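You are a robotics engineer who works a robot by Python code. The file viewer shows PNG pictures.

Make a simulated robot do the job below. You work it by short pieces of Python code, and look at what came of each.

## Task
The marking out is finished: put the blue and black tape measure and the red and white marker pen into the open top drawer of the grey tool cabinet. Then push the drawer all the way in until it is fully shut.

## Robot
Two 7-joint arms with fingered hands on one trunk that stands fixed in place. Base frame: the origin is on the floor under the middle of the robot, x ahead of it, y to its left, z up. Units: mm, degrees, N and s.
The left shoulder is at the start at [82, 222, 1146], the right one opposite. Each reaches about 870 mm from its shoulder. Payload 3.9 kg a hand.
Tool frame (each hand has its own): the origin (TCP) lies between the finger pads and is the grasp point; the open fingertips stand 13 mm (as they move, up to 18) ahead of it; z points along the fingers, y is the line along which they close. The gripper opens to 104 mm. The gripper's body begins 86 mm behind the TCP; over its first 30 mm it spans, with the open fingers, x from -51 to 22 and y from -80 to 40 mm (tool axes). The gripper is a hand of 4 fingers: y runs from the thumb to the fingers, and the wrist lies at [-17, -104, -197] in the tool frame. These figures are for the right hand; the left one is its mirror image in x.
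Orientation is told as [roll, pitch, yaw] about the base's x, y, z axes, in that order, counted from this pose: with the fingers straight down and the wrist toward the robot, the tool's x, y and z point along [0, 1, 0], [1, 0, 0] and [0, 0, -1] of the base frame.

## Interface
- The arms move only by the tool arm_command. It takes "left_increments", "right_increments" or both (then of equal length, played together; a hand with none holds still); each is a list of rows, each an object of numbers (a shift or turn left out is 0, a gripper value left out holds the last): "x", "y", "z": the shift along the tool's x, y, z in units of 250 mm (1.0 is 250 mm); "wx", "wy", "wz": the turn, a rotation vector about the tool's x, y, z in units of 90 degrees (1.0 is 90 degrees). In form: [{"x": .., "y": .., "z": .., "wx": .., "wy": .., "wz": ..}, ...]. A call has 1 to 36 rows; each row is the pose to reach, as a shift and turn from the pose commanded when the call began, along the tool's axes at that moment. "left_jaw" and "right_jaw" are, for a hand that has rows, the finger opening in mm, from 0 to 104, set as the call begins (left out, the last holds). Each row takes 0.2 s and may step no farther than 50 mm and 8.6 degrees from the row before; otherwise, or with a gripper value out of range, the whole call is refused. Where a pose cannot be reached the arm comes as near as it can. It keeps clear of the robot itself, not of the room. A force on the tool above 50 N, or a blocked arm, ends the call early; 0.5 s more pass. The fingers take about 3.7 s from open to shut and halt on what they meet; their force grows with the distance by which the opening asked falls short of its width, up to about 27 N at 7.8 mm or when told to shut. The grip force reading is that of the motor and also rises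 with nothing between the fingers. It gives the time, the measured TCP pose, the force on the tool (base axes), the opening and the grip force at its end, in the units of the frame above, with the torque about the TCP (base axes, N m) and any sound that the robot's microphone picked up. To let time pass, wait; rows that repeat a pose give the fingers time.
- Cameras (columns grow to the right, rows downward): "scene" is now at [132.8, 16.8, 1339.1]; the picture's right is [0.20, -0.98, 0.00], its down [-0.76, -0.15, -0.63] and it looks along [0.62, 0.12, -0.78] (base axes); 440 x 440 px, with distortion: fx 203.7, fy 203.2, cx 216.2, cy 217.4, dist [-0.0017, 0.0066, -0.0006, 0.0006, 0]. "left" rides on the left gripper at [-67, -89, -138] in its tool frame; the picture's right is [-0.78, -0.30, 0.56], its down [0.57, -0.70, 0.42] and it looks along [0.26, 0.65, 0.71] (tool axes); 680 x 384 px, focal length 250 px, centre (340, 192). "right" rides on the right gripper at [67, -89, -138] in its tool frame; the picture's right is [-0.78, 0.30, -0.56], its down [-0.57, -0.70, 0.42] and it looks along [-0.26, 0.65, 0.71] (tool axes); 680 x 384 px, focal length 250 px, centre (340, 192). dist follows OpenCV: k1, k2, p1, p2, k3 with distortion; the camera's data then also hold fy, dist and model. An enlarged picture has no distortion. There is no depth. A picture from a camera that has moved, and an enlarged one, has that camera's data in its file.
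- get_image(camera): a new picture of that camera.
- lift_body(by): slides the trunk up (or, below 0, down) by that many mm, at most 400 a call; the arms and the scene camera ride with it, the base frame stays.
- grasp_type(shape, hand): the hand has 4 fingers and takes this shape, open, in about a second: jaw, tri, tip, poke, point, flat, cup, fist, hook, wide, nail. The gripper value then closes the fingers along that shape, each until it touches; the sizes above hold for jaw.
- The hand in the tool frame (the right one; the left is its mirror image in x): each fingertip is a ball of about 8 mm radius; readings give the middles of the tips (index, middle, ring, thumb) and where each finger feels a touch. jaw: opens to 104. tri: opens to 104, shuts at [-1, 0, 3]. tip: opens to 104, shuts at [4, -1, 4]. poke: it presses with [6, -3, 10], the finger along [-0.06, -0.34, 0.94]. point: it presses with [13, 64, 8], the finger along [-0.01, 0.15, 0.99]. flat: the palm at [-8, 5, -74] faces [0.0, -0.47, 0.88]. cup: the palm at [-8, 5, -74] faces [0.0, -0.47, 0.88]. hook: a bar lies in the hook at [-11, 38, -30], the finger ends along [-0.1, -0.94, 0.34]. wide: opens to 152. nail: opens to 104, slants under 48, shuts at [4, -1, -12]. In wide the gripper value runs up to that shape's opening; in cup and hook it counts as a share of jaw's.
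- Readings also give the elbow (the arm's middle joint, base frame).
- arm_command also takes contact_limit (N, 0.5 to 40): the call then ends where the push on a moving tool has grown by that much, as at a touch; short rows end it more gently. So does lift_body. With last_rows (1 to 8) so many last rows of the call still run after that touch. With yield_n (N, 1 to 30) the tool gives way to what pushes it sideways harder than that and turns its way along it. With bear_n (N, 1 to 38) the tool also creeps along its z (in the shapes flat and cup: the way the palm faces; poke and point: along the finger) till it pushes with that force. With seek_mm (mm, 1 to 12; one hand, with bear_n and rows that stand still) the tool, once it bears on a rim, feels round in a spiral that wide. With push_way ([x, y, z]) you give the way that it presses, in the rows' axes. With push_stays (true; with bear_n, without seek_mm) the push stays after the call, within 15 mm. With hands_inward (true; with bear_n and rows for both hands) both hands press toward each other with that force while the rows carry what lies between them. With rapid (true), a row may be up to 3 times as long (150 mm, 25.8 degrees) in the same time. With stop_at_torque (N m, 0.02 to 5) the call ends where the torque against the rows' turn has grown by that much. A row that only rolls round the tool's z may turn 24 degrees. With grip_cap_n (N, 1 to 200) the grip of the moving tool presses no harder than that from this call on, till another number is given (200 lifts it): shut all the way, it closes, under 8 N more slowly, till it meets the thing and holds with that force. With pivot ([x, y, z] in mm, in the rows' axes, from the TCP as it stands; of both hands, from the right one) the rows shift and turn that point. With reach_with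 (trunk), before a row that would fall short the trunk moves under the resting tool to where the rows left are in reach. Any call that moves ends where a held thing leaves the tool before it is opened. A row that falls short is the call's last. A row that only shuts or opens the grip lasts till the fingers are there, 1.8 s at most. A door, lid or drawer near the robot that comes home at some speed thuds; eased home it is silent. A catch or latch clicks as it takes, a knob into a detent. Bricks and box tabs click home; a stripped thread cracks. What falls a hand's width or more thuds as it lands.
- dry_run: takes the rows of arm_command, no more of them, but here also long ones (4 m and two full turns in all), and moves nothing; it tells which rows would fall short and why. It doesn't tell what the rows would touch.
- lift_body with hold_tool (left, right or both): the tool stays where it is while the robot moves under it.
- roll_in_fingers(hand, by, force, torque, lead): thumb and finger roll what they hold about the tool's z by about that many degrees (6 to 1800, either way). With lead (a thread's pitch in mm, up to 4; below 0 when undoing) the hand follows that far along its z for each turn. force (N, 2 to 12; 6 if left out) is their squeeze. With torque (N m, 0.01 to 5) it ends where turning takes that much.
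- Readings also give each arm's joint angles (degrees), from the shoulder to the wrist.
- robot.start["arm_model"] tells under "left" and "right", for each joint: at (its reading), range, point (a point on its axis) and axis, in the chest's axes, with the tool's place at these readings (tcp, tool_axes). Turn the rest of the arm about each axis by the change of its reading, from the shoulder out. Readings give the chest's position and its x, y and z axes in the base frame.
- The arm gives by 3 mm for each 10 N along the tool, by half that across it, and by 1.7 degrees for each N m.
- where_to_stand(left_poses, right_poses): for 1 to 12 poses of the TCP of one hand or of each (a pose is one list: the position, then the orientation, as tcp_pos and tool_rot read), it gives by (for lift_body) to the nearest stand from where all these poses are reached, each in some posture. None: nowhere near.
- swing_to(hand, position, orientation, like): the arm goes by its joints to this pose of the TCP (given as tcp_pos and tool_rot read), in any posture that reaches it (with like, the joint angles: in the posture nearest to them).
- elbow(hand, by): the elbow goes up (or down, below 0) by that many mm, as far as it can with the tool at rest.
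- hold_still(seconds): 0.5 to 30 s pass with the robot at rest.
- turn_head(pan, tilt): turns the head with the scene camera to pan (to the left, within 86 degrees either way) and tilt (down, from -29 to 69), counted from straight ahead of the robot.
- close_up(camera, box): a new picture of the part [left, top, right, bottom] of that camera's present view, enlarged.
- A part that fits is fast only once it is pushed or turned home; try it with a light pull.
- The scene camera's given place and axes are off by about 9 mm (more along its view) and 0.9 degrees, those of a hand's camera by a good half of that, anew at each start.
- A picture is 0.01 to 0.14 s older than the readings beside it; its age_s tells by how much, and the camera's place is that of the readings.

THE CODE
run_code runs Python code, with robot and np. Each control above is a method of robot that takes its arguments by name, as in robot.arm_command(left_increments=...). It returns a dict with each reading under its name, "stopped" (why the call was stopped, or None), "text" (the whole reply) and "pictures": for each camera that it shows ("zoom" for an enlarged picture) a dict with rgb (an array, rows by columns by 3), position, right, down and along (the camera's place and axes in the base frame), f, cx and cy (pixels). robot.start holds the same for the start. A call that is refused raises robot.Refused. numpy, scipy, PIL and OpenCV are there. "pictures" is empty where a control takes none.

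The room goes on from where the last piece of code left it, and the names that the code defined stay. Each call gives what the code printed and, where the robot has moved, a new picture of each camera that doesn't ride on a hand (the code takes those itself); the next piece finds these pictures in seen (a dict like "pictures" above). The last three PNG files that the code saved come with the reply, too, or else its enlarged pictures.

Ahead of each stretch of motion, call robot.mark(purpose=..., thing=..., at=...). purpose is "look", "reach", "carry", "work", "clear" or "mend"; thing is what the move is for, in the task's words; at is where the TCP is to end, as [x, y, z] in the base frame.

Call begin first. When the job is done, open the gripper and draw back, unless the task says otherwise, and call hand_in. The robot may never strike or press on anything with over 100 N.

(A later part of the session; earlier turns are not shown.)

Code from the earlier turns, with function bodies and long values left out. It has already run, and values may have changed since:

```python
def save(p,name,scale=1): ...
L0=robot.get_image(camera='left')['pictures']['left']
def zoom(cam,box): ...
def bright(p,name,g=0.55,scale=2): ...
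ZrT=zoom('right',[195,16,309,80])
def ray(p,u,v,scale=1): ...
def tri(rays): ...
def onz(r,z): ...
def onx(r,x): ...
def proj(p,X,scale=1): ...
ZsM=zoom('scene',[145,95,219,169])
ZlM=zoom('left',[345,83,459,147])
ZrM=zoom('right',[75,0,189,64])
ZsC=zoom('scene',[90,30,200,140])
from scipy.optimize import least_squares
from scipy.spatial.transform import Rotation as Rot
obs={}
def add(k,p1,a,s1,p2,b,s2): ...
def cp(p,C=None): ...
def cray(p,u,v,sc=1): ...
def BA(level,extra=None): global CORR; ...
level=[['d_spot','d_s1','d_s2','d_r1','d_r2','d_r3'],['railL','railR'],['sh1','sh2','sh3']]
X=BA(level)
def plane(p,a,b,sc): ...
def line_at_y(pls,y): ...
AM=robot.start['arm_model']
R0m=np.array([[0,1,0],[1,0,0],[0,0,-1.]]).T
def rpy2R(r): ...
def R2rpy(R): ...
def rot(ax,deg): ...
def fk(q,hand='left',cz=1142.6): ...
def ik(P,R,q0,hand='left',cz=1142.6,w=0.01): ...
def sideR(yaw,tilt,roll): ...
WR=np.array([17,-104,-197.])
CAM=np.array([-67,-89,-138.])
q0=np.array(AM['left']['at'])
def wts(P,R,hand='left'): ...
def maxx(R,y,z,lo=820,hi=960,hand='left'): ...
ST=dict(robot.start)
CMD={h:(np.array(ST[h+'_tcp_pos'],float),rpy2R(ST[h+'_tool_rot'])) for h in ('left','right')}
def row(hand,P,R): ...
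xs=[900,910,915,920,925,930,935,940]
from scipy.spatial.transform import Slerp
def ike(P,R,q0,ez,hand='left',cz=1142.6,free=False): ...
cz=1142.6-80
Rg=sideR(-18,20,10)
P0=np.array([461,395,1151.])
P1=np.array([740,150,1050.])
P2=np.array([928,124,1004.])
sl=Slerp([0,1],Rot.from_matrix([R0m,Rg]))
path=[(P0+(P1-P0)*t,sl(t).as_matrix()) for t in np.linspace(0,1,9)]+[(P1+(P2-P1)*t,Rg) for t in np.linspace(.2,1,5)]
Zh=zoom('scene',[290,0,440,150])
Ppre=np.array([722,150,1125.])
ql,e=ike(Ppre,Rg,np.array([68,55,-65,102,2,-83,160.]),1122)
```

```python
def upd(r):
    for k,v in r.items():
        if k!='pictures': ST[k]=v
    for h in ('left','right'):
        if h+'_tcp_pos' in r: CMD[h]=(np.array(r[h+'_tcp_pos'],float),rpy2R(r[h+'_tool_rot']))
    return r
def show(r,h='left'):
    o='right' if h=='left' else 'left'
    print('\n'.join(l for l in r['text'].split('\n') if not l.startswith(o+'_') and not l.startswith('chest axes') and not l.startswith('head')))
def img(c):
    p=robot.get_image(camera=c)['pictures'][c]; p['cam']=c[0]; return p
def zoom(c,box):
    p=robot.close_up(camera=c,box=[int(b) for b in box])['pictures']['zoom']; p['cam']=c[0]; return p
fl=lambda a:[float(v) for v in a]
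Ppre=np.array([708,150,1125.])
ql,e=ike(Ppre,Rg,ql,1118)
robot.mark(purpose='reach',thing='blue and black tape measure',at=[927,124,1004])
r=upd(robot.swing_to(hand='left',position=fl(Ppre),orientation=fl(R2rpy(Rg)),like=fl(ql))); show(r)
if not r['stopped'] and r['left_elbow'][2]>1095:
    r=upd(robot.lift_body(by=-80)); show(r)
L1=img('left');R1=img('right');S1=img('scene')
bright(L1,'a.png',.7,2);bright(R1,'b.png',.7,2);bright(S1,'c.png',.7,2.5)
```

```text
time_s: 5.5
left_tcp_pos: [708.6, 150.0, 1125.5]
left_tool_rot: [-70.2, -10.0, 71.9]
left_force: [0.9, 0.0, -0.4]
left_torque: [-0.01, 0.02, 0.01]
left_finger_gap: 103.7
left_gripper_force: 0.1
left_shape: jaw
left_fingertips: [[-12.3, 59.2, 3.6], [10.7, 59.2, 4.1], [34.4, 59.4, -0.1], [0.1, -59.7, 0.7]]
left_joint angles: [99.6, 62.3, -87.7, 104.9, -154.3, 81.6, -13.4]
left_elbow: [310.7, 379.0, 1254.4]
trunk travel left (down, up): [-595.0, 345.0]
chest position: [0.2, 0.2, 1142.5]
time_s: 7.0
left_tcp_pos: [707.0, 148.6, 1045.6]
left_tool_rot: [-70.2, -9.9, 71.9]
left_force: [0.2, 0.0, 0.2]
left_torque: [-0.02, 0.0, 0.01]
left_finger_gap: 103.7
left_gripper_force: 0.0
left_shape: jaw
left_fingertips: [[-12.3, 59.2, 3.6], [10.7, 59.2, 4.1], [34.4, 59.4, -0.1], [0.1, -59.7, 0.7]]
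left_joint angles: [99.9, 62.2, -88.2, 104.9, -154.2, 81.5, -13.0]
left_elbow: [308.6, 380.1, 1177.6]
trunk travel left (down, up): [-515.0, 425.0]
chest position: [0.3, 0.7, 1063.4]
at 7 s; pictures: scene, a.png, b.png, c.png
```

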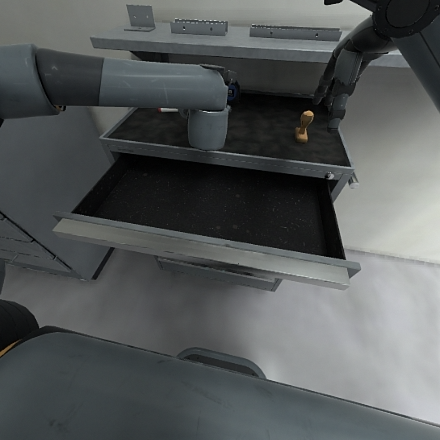

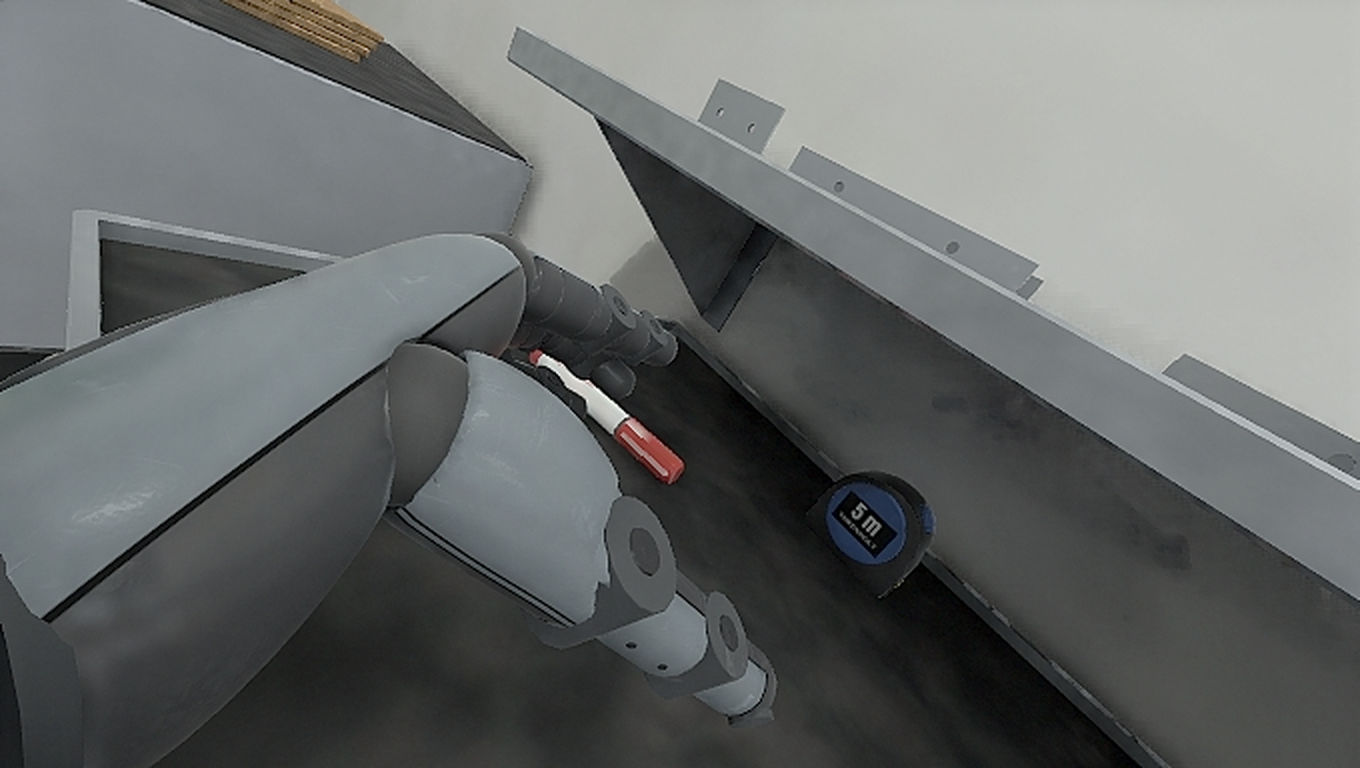

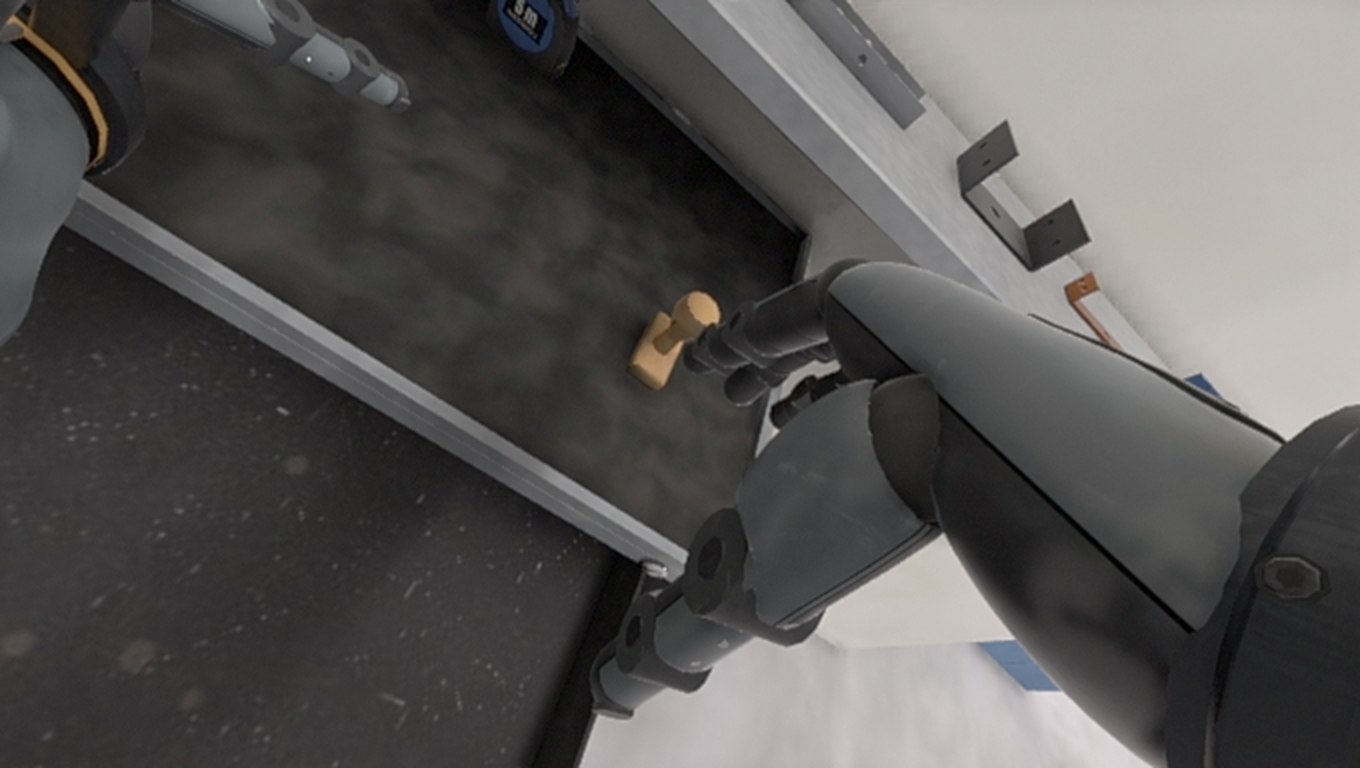

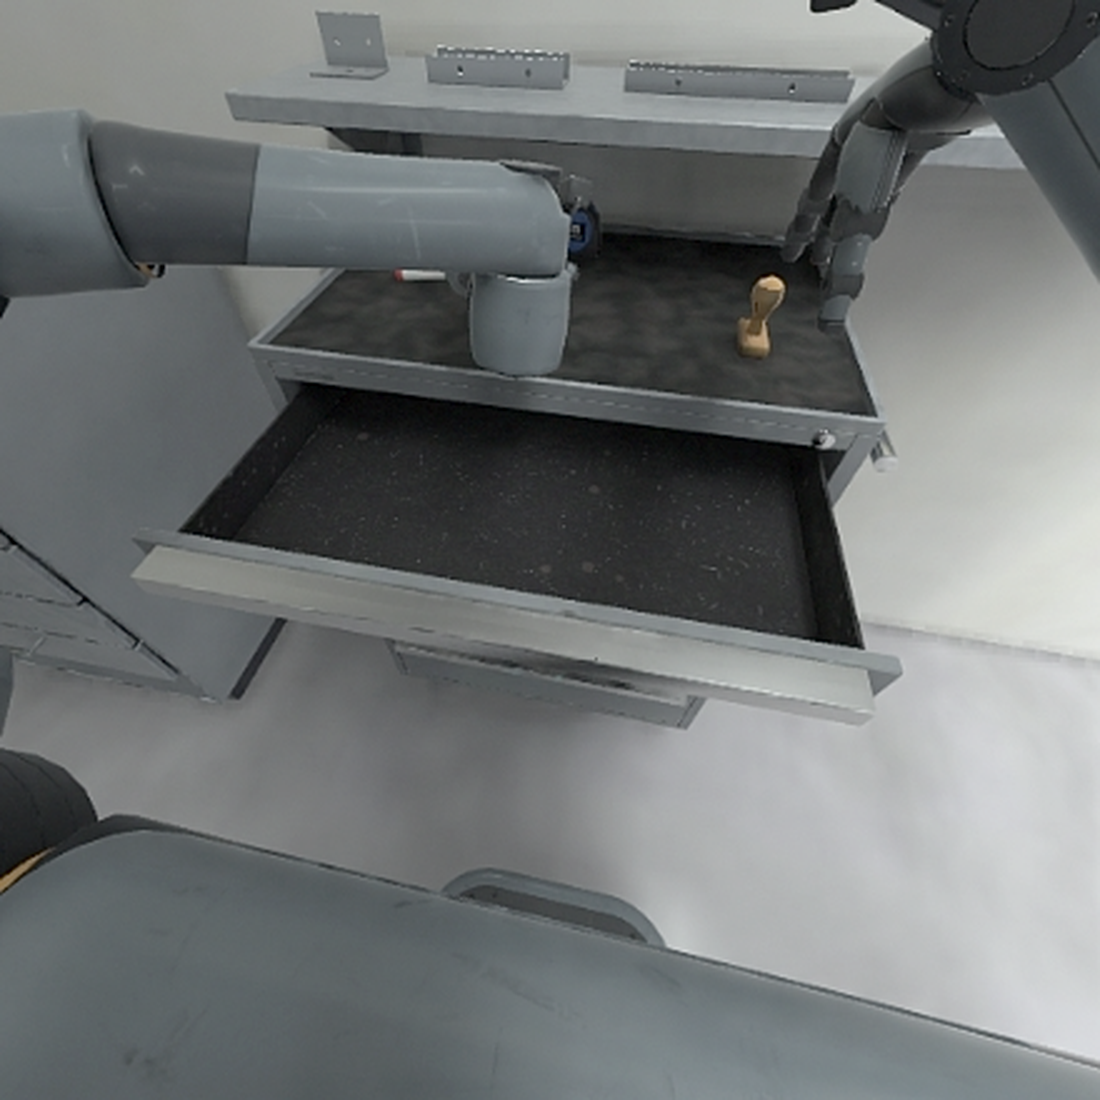

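```python
Zl1=zoom('left',[368,230,503,306]); Zs1=zoom('scene',[185,50,259,124]); Zl2=zoom('left',[240,5,410,101])
bright(Zl1,'a.png',.55,2);bright(Zs1,'b.png',.6,2.5);bright(Zl2,'c.png',.7,2)
print(fk(ST['left_joint angles'],cz=1063.4))
```

```text
(array([ 707.95839169,  149.45262408, 1046.05190528]), array([[-0.27106345,  0.3062872 ,  0.912531  ],
       [ 0.26038792,  0.93600989, -0.23682079],
       [-0.92667316,  0.17341851, -0.33347165]]), array([[  70.        ,  153.6       , 1063.5       ],
       [  90.22245434,  216.04231463, 1086.47976683],
       [ 150.61704043,  271.55668696, 1114.75021848],
       [ 312.12658216,  379.62214697, 1178.70117064],
       [ 390.76615081,  298.68214193, 1171.77702252],
       [ 492.03558223,  102.60452377, 1077.9245856 ],
       [ 542.32284865,  123.18340922, 1069.01895196]]))
at 7 s; pictures: a.png, b.png, c.png
```

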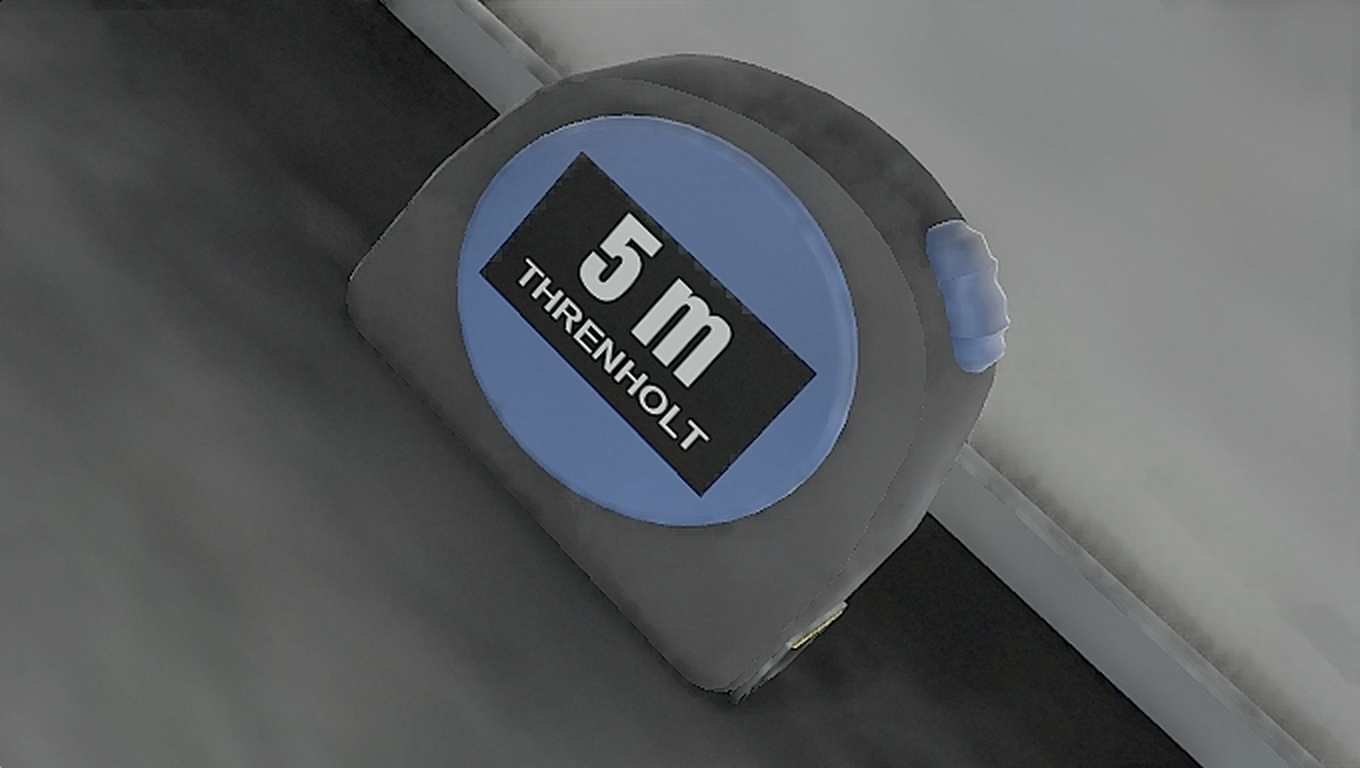

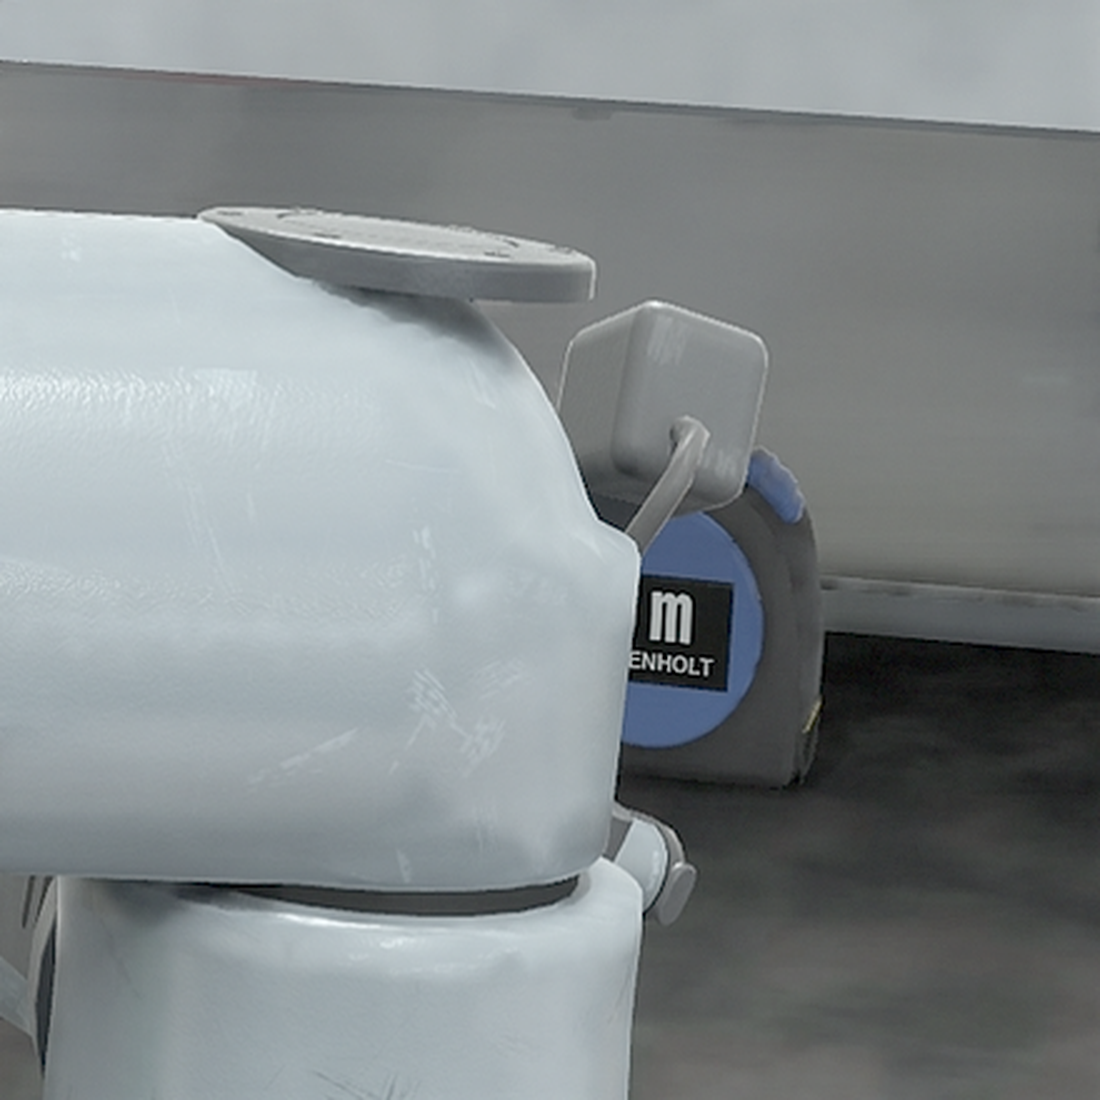

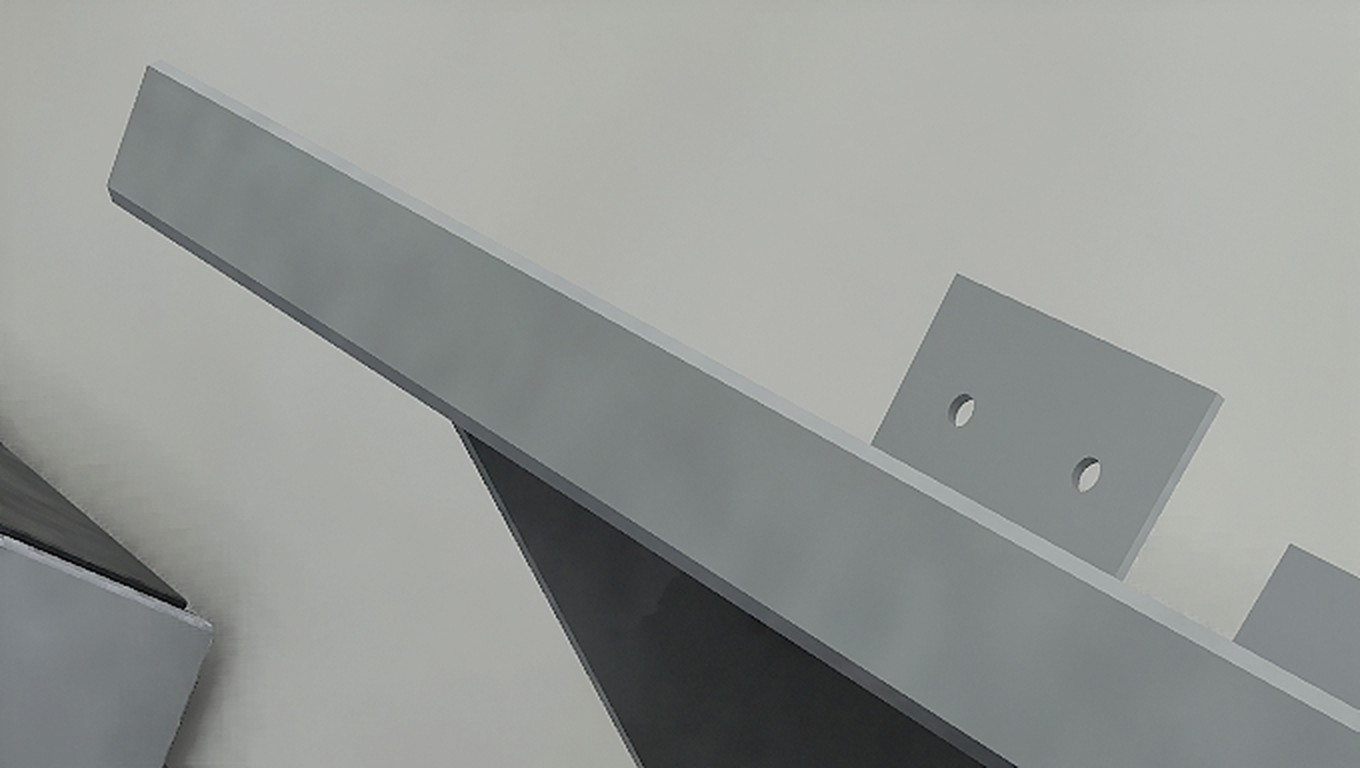

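```python
for k,q in {'labTL':(582,152),'labTR':(817,374),'labBR':(701,497),'labBL':(479,272)}.items():
    print(k,proj(cp(Zl1),X[k],2).round(),q); obs[k].append((Zl1,*q,2))
for k,q in {'labTR':(734,583),'labBR':(727,692)}.items():
    print(k,proj(cp(Zs1),X[k],2.5).round(),q); obs[k].append((Zs1,*q,2.5))
for k,q in {'h1':(964,412),'h2':(1089,476),'b1':(958,274),'b2':(1220,396),'ch1':(1290,544)}.items():
    print(k,proj(cp(Zl2),X[k],2).round(),q); obs[k].append((Zl2,*q,2))
Zl3=zoom('left',[250,170,385,246]); Zl4=zoom('left',[10,90,145,166]); Zr1=zoom('right',[170,0,305,76])
bright(Zl3,'a.png',.7,2);bright(Zl4,'b.png',.7,2);bright(Zr1,'c.png',.6,2)
for k in ('clipL','clipR'): print(k,proj(cp(Zl3),X[k],2).round())
print(proj(cp(Zl4),X['rimFLin'],2).round())
for k in ('labTR','labBR','labBL'): print(k,proj(cp(Zr1),X[k],2).round())
```

```text
labTL [545. 126.] (582, 152)
labTR [775. 344.] (817, 374)
labBR [662. 463.] (701, 497)
labBL [445. 244.] (479, 272)
labTR [734. 581.] (734, 583)
labBR [726. 688.] (727, 692)
h1 [935. 392.] (964, 412)
h2 [1062.  461.] (1089, 476)
b1 [931. 260.] (958, 274)
b2 [1194.  388.] (1220, 396)
ch1 [1264.  537.] (1290, 544)
clipL [583. 449.]
clipR [814. 654.]
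[363. 180.]
labTR [1033.  112.]
labBR [985. 235.]
labBL [798.  64.]
at 7 s; pictures: a.png, b.png, c.png
```

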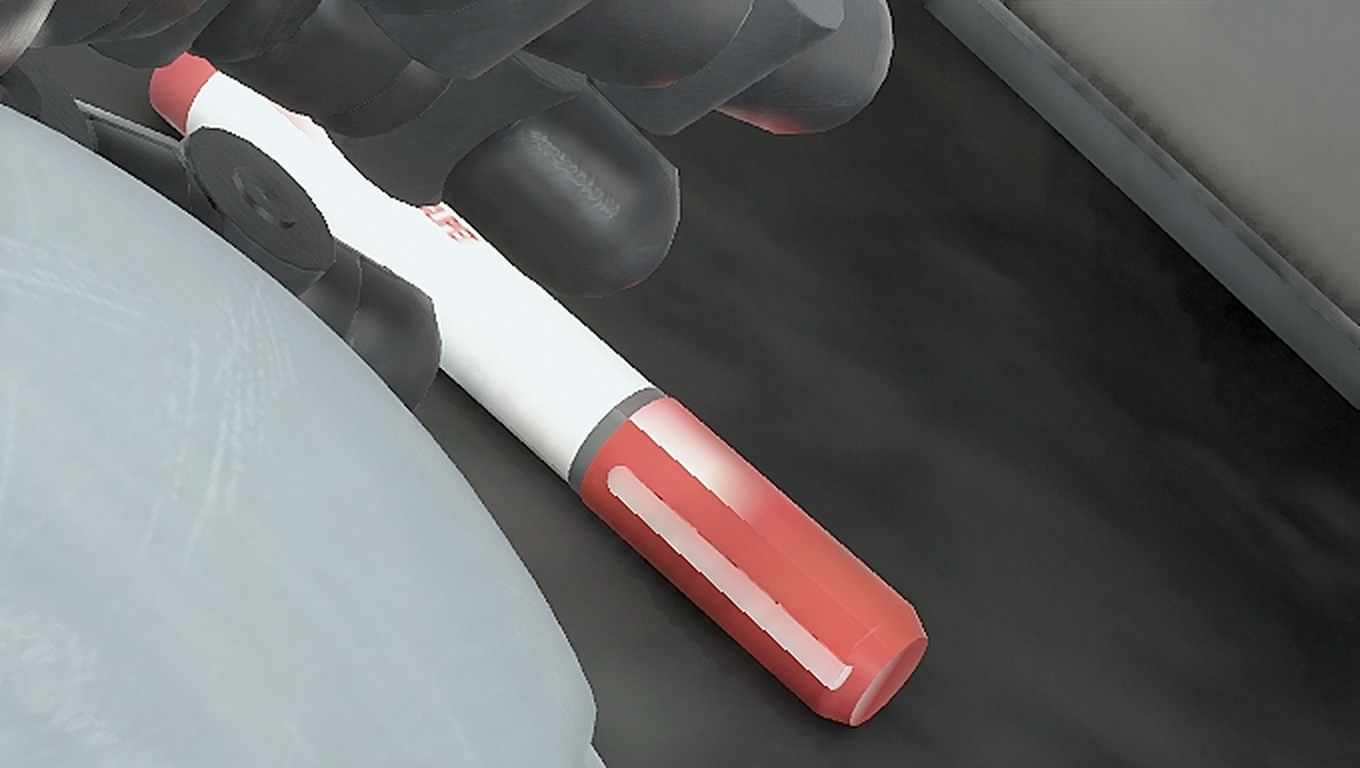

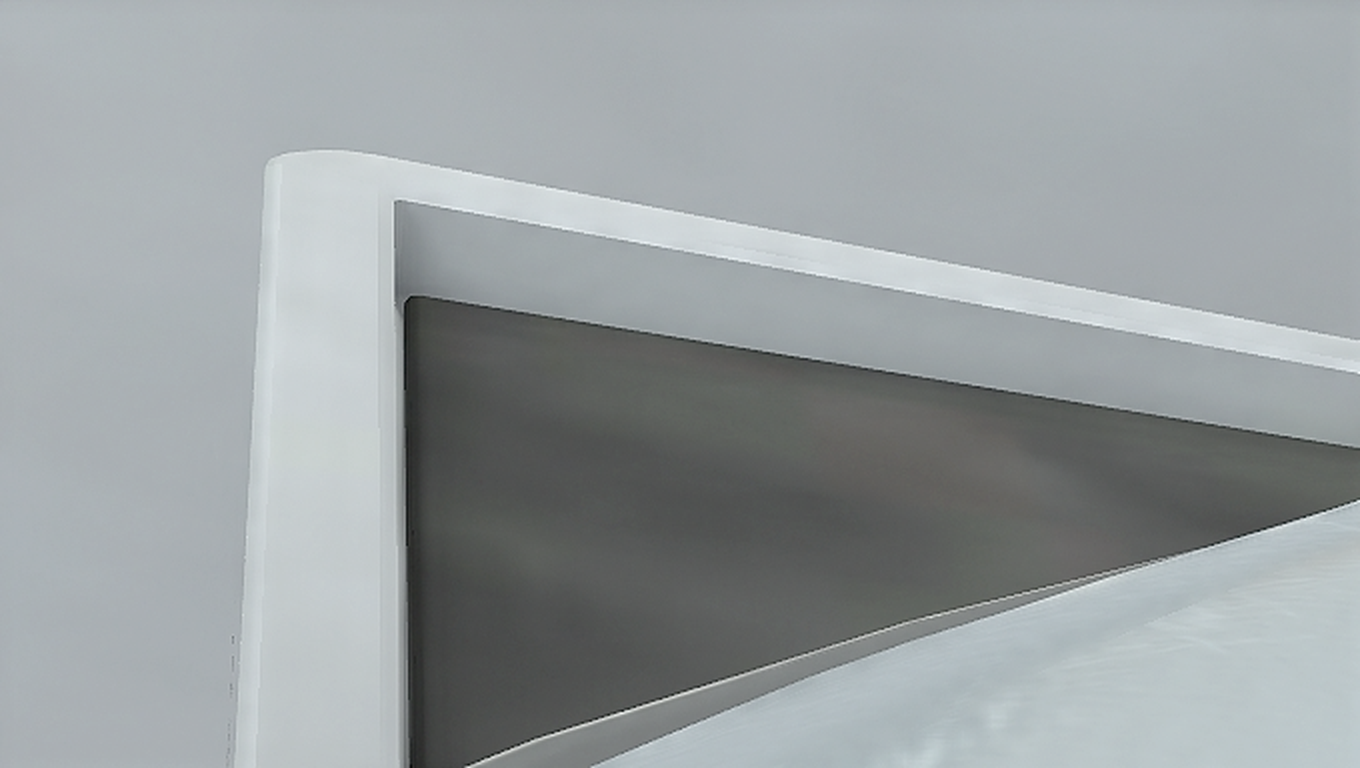

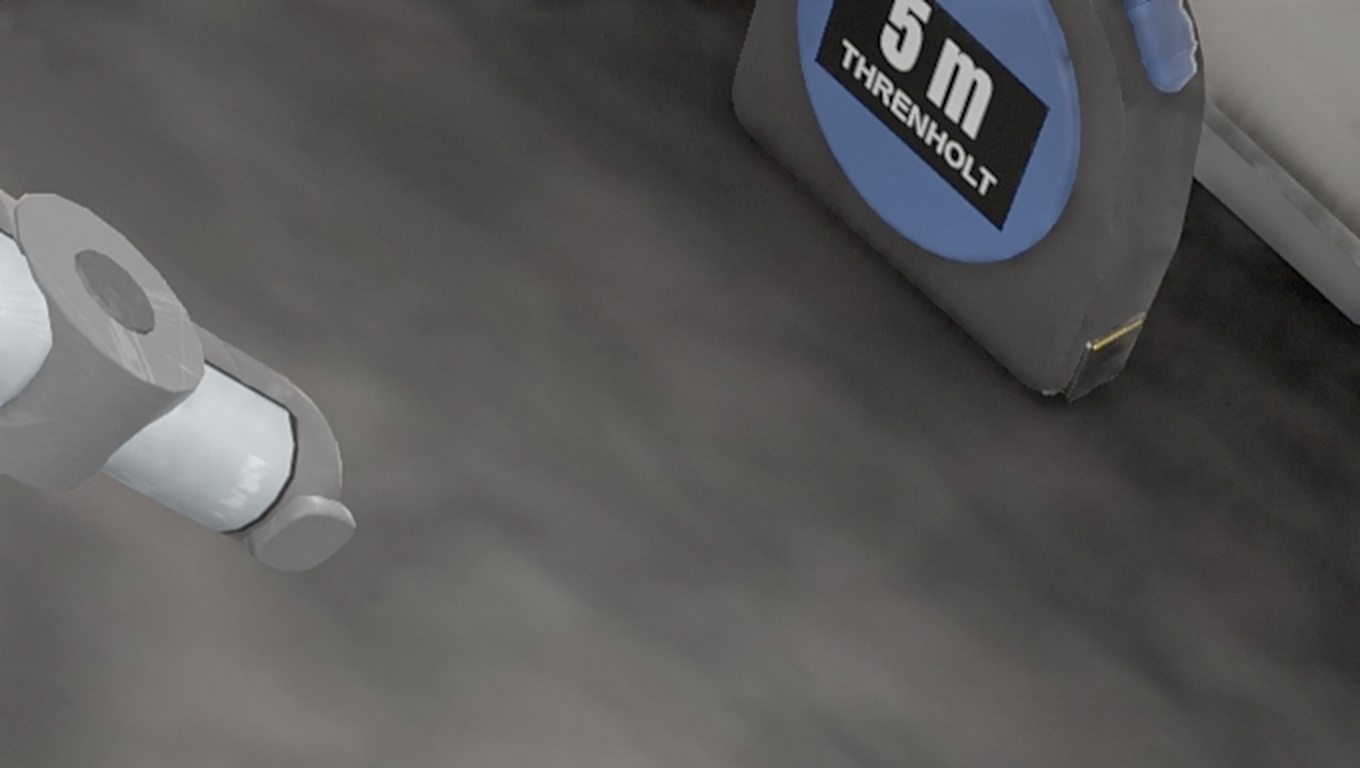

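```python
obs['clipL'].append((Zl3,612,470,2));obs['clipR'].append((Zl3,844,680,2));obs['rimFLin'].append((Zl4,394,199,2))
obs['labTR'].append((Zr1,1049,108,2));obs['labBR'].append((Zr1,1002,231,2));obs['labBL'].append((Zr1,816,61,2))
obs['yel1']=[(ZrT,821,618,2),(Zr1,1094,347,2),(Zl1,794,646,2)]
obs['yel2']=[(ZrT,875,582,2),(Zr1,1142,322,2),(Zl1,844,607,2)]
obs['cap']=[(ZrM,1125,473,2),(Zl3,889,681,2)]
obs['mend']=[(ZlM,408,671,2),(ZsM,216,432,2)]
obs['shelfTL']=[(ZsC,123,416,2.5),(Zl2,150,65,2)]
obs['shelfBL']=[(ZsC,155,499,2.5),(Zl2,110,195,2)]
X=BA(level)
```

```text
labTL [ 910.6  141.1 1022.1] [1.5, 1.6, 1.7, 0.8]
labTR [ 909.2  103.1 1022.1] [1.9, 0.6, 3.2, 1.1, 7.4, 3.8]
labBR [910.  103.  999.1] [2.6, 1.1, 2.9, 2.2, 7.7, 5.4]
labBL [911.7 141.  999. ] [2.2, 0.5, 2.3, 2.1, 5.9]
clipL [798.4 245.6 986.9] [1.4, 0.7, 3.2, 2.9]
clipR [808.9 207.8 986.6] [1.0, 0.7, 1.3, 0.6]
rimFLin [584.3 419.8 983.7] [1.3, 1.6, 0.2]
d_spot [587.5 327.5 869.2] [0.5, 0.6]
d_s1 [564.3 347.5 869.2] [0.2, 0.3]
d_s2 [538.  336.  869.2] [0.3, 0.4]
railL [576.4 405.4 948.3] [1.0, 1.3]
frontscr [335.2 245.3 944.8] [1.5, 1.6]
lock [ 577.5 -187.7  957.7] [0.6, 0.6]
d_r1 [ 571.8 -140.7  869.3] [0.8, 0.5]
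d_r2 [ 466.6 -103.7  869.2] [0.9, 0.4]
d_r3 [572.6 -43.  869.3] [0.8, 0.4]
railR [ 581.  -214.3  948.3] [0.9, 0.9]
h1 [ 923.5  421.7 1187.6] [1.2, 1.0, 0.6]
h2 [ 924.   382.5 1187.7] [0.4, 0.7, 0.4]
h3 [ 898.   401.5 1164.9] [0.7, 0.7]
b1 [ 922.1  440.7 1210.2] [0.6, 2.0, 0.9]
b2 [ 924.1  363.1 1210.4] [1.3, 2.0, 0.5]
sh1 [ 872.5  440.1 1162.4] [1.7, 1.2]
sh2 [ 874.1  362.1 1162.4] [1.2, 1.5]
matBL [1016.8  421.1  975.8] [0.8, 0.8]
ch1 [ 873.2  293.6 1186.1] [0.6, 0.4, 0.2]
sh3 [ 873.5  293.1 1162.8] [1.2, 1.0]
yel1 [920.   84.2 989. ] [1.8, 3.4, 1.7]
yel2 [937.7  83.3 989.6] [2.7, 3.4, 1.7]
cap [817.4 207.1 985.7] [0.4, 0.5]
mend [787.5 335.9 984. ] [0.3, 0.4]
shelfTL [ 771.3  487.1 1158.9] [0.5, 0.3]
shelfBL [ 772.   486.7 1137.1] [0.2, 0.1]
{'s': array([  2.65,  -4.49, -14.58,   0.72,   0.65,  -0.5 ]), 'l': array([ 7.62, -5.03,  3.  ,  0.37, -0.58, -0.6 ]), 'r': array([-1.35, -5.82, -3.97,  0.04,  0.93,  0.02])}
at 7 s; pictures: none, as the robot has not moved
```

```python
Zlh=zoom('left',[160,230,420,377]); Zrh=zoom('right',[260,230,520,377]); Zrt=zoom('right',[90,0,225,76])
bright(Zlh,'a.png',.6,2);bright(Zrh,'b.png',.6,2);bright(Zrt,'c.png',.6,2)
PL,RL=CMD['left'];PR,RR=CMD['right']
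print([proj(Zlh,PL+RL@t,2).round() for t in ST['left_fingertips']])
print([proj(Zrh,PR+RR@t,2).round() for t in ST['right_fingertips']])
print([proj(Zrt,PL+RL@t,2).round() for t in ST['left_fingertips']])
print(ST['right_tcp_pos'],ST['right_tool_rot'],ST['right_fingertips'])
for p,(P,R) in ((Zlh,CMD['left']),(Zrh,CMD['right']),(L0,(np.array(robot.start['left_tcp_pos']),rpy2R(robot.start['left_tool_rot'])))):
    print((R.T@(p['position']-P)).round(1),(R.T@p['along']).round(4),(R.T@p['right']).round(4))
```

```text
[array([ 893., -270.]), array([ 790., -188.]), array([ 669., -119.]), array([1097.,  545.])]
[array([ 474., -278.]), array([ 578., -198.]), array([ 697., -125.]), array([269., 536.])]
[array([ 369., -738.]), array([ 273., -535.]), array([ 131., -364.]), array([1061.,  476.])]
[542.2, -113.4, 1108.5] [0.1, 0.1, 0.0] [[12.5, 59.4, 3.0], [-10.6, 60.2, 3.7], [-34.9, 60.1, 0.1], [0.8, -59.8, 0.5]]
[ -67.6  -88.8 -138.3] [0.2635 0.6489 0.7138] [-0.7758 -0.2973  0.5566]
[  68.6  -89.8 -137.2] [-0.2677  0.6496  0.7115] [-0.7756  0.2928 -0.5593]
[ -65.7  -89.2 -137.9] [0.2652 0.648  0.714 ] [-0.7771 -0.2946  0.5562]
at 7 s; pictures: a.png, b.png, c.png
```

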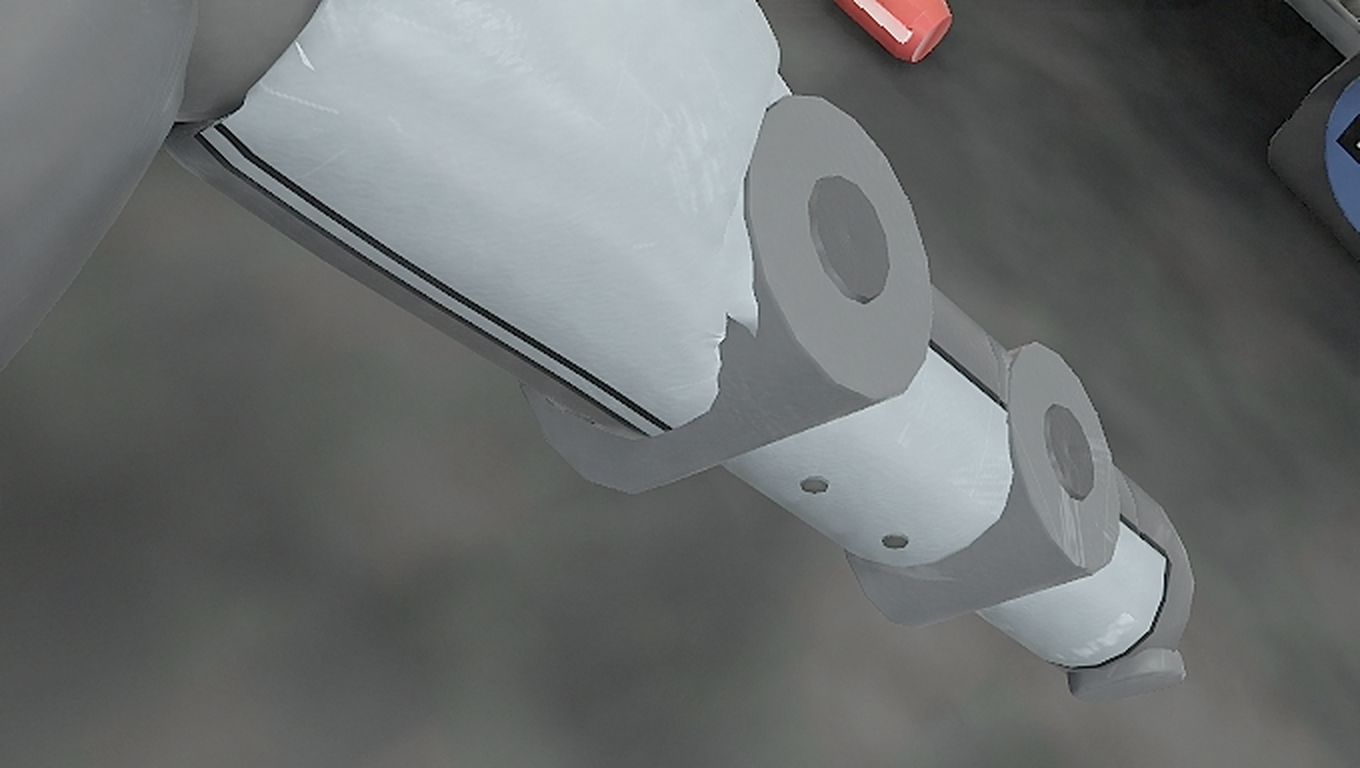

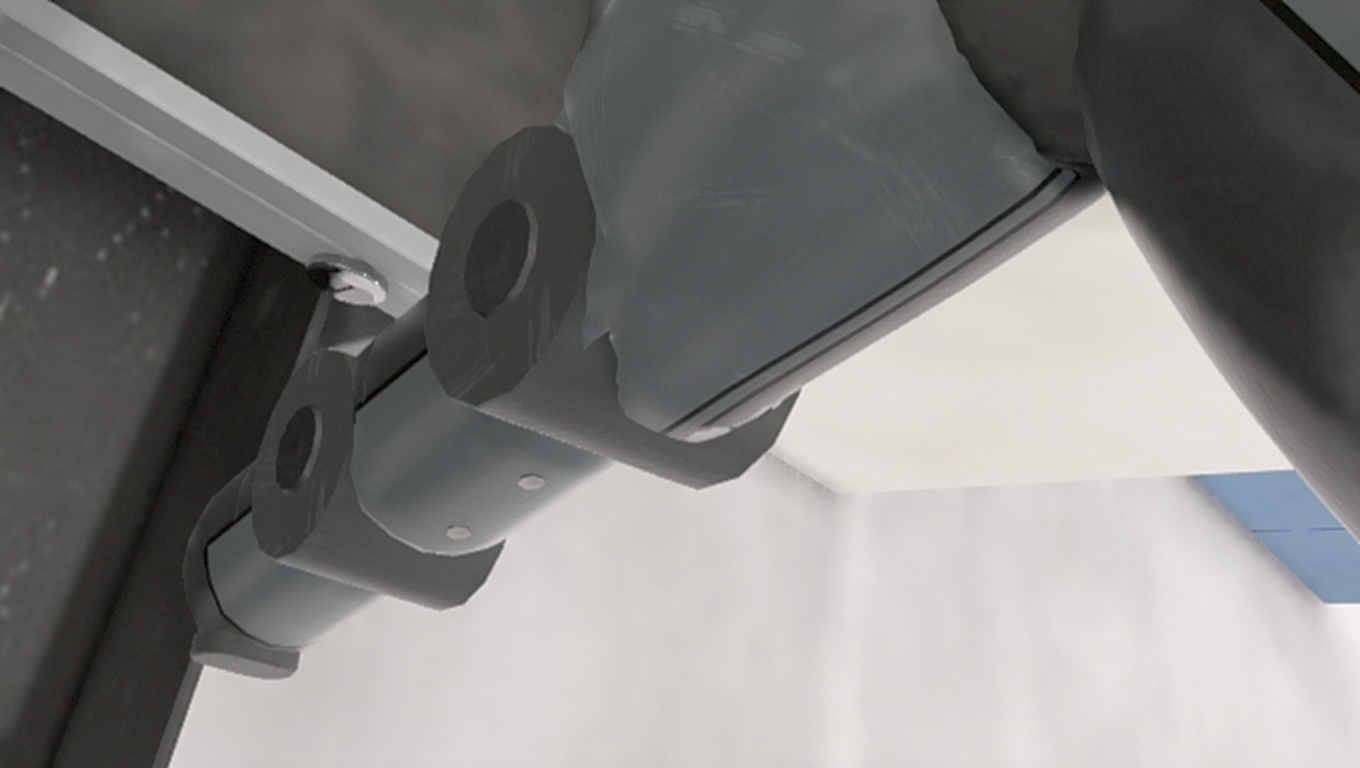

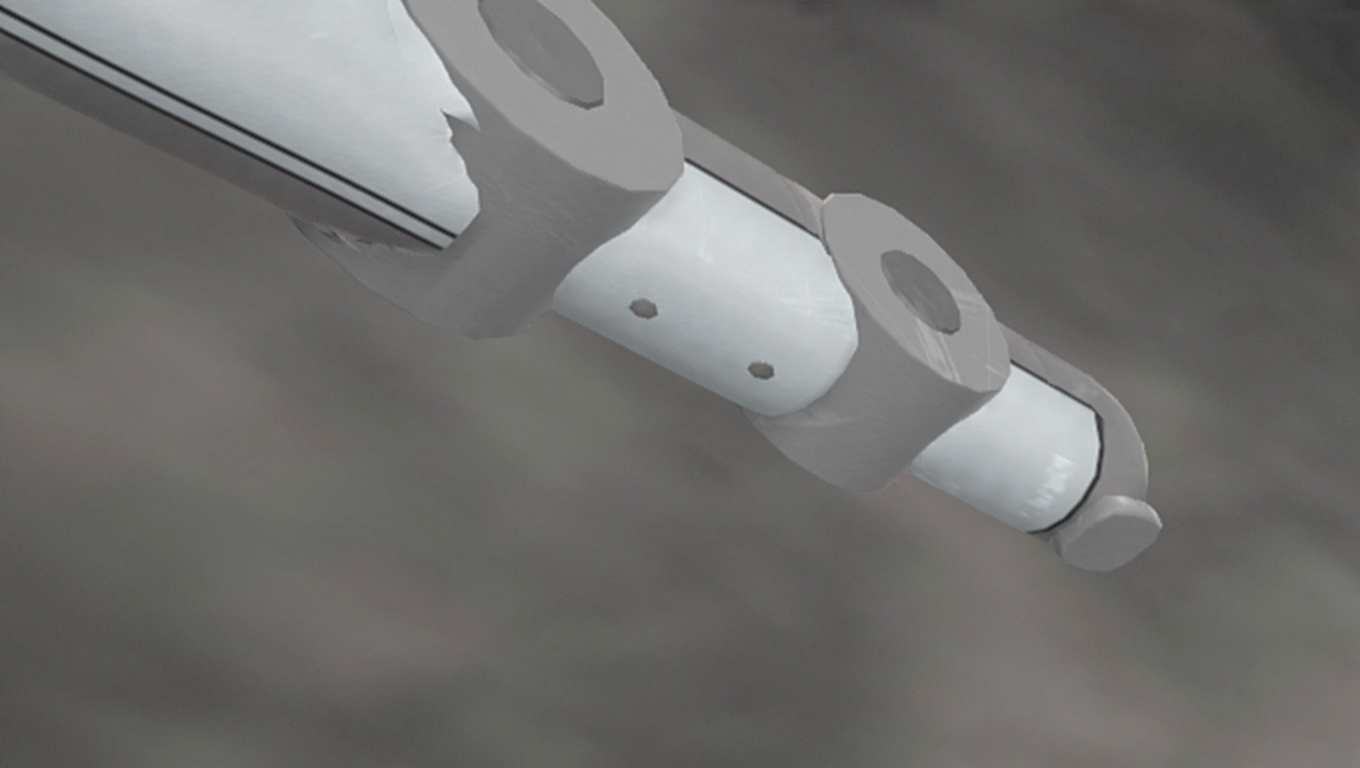

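```python
Zlf=zoom('left',[180,115,360,217]); Zrf=zoom('right',[320,115,500,217]); Zsf=zoom('scene',[295,65,369,139])
bright(Zlf,'a.png',.5,2);bright(Zrf,'b.png',.5,2);bright(Zsf,'c.png',.55,2.5)
print([proj(Zlf,PL+RL@t,2).round() for t in ST['left_fingertips']])
print([proj(Zrf,PR+RR@t,2).round() for t in ST['right_fingertips']])
print([proj(cp(Zsf),PR+RR@t,2.5).round() for t in ST['right_fingertips']])
```

```text
[array([1137.,  476.]), array([988., 595.]), array([815., 694.]), array([1432., 1652.])]
[array([232., 466.]), array([382., 580.]), array([554., 685.]), array([ -63., 1638.])]
[array([313., 590.]), array([485., 610.]), array([685., 600.]), array([ 549., 1006.])]
at 7 s; pictures: a.png, b.png, c.png
```

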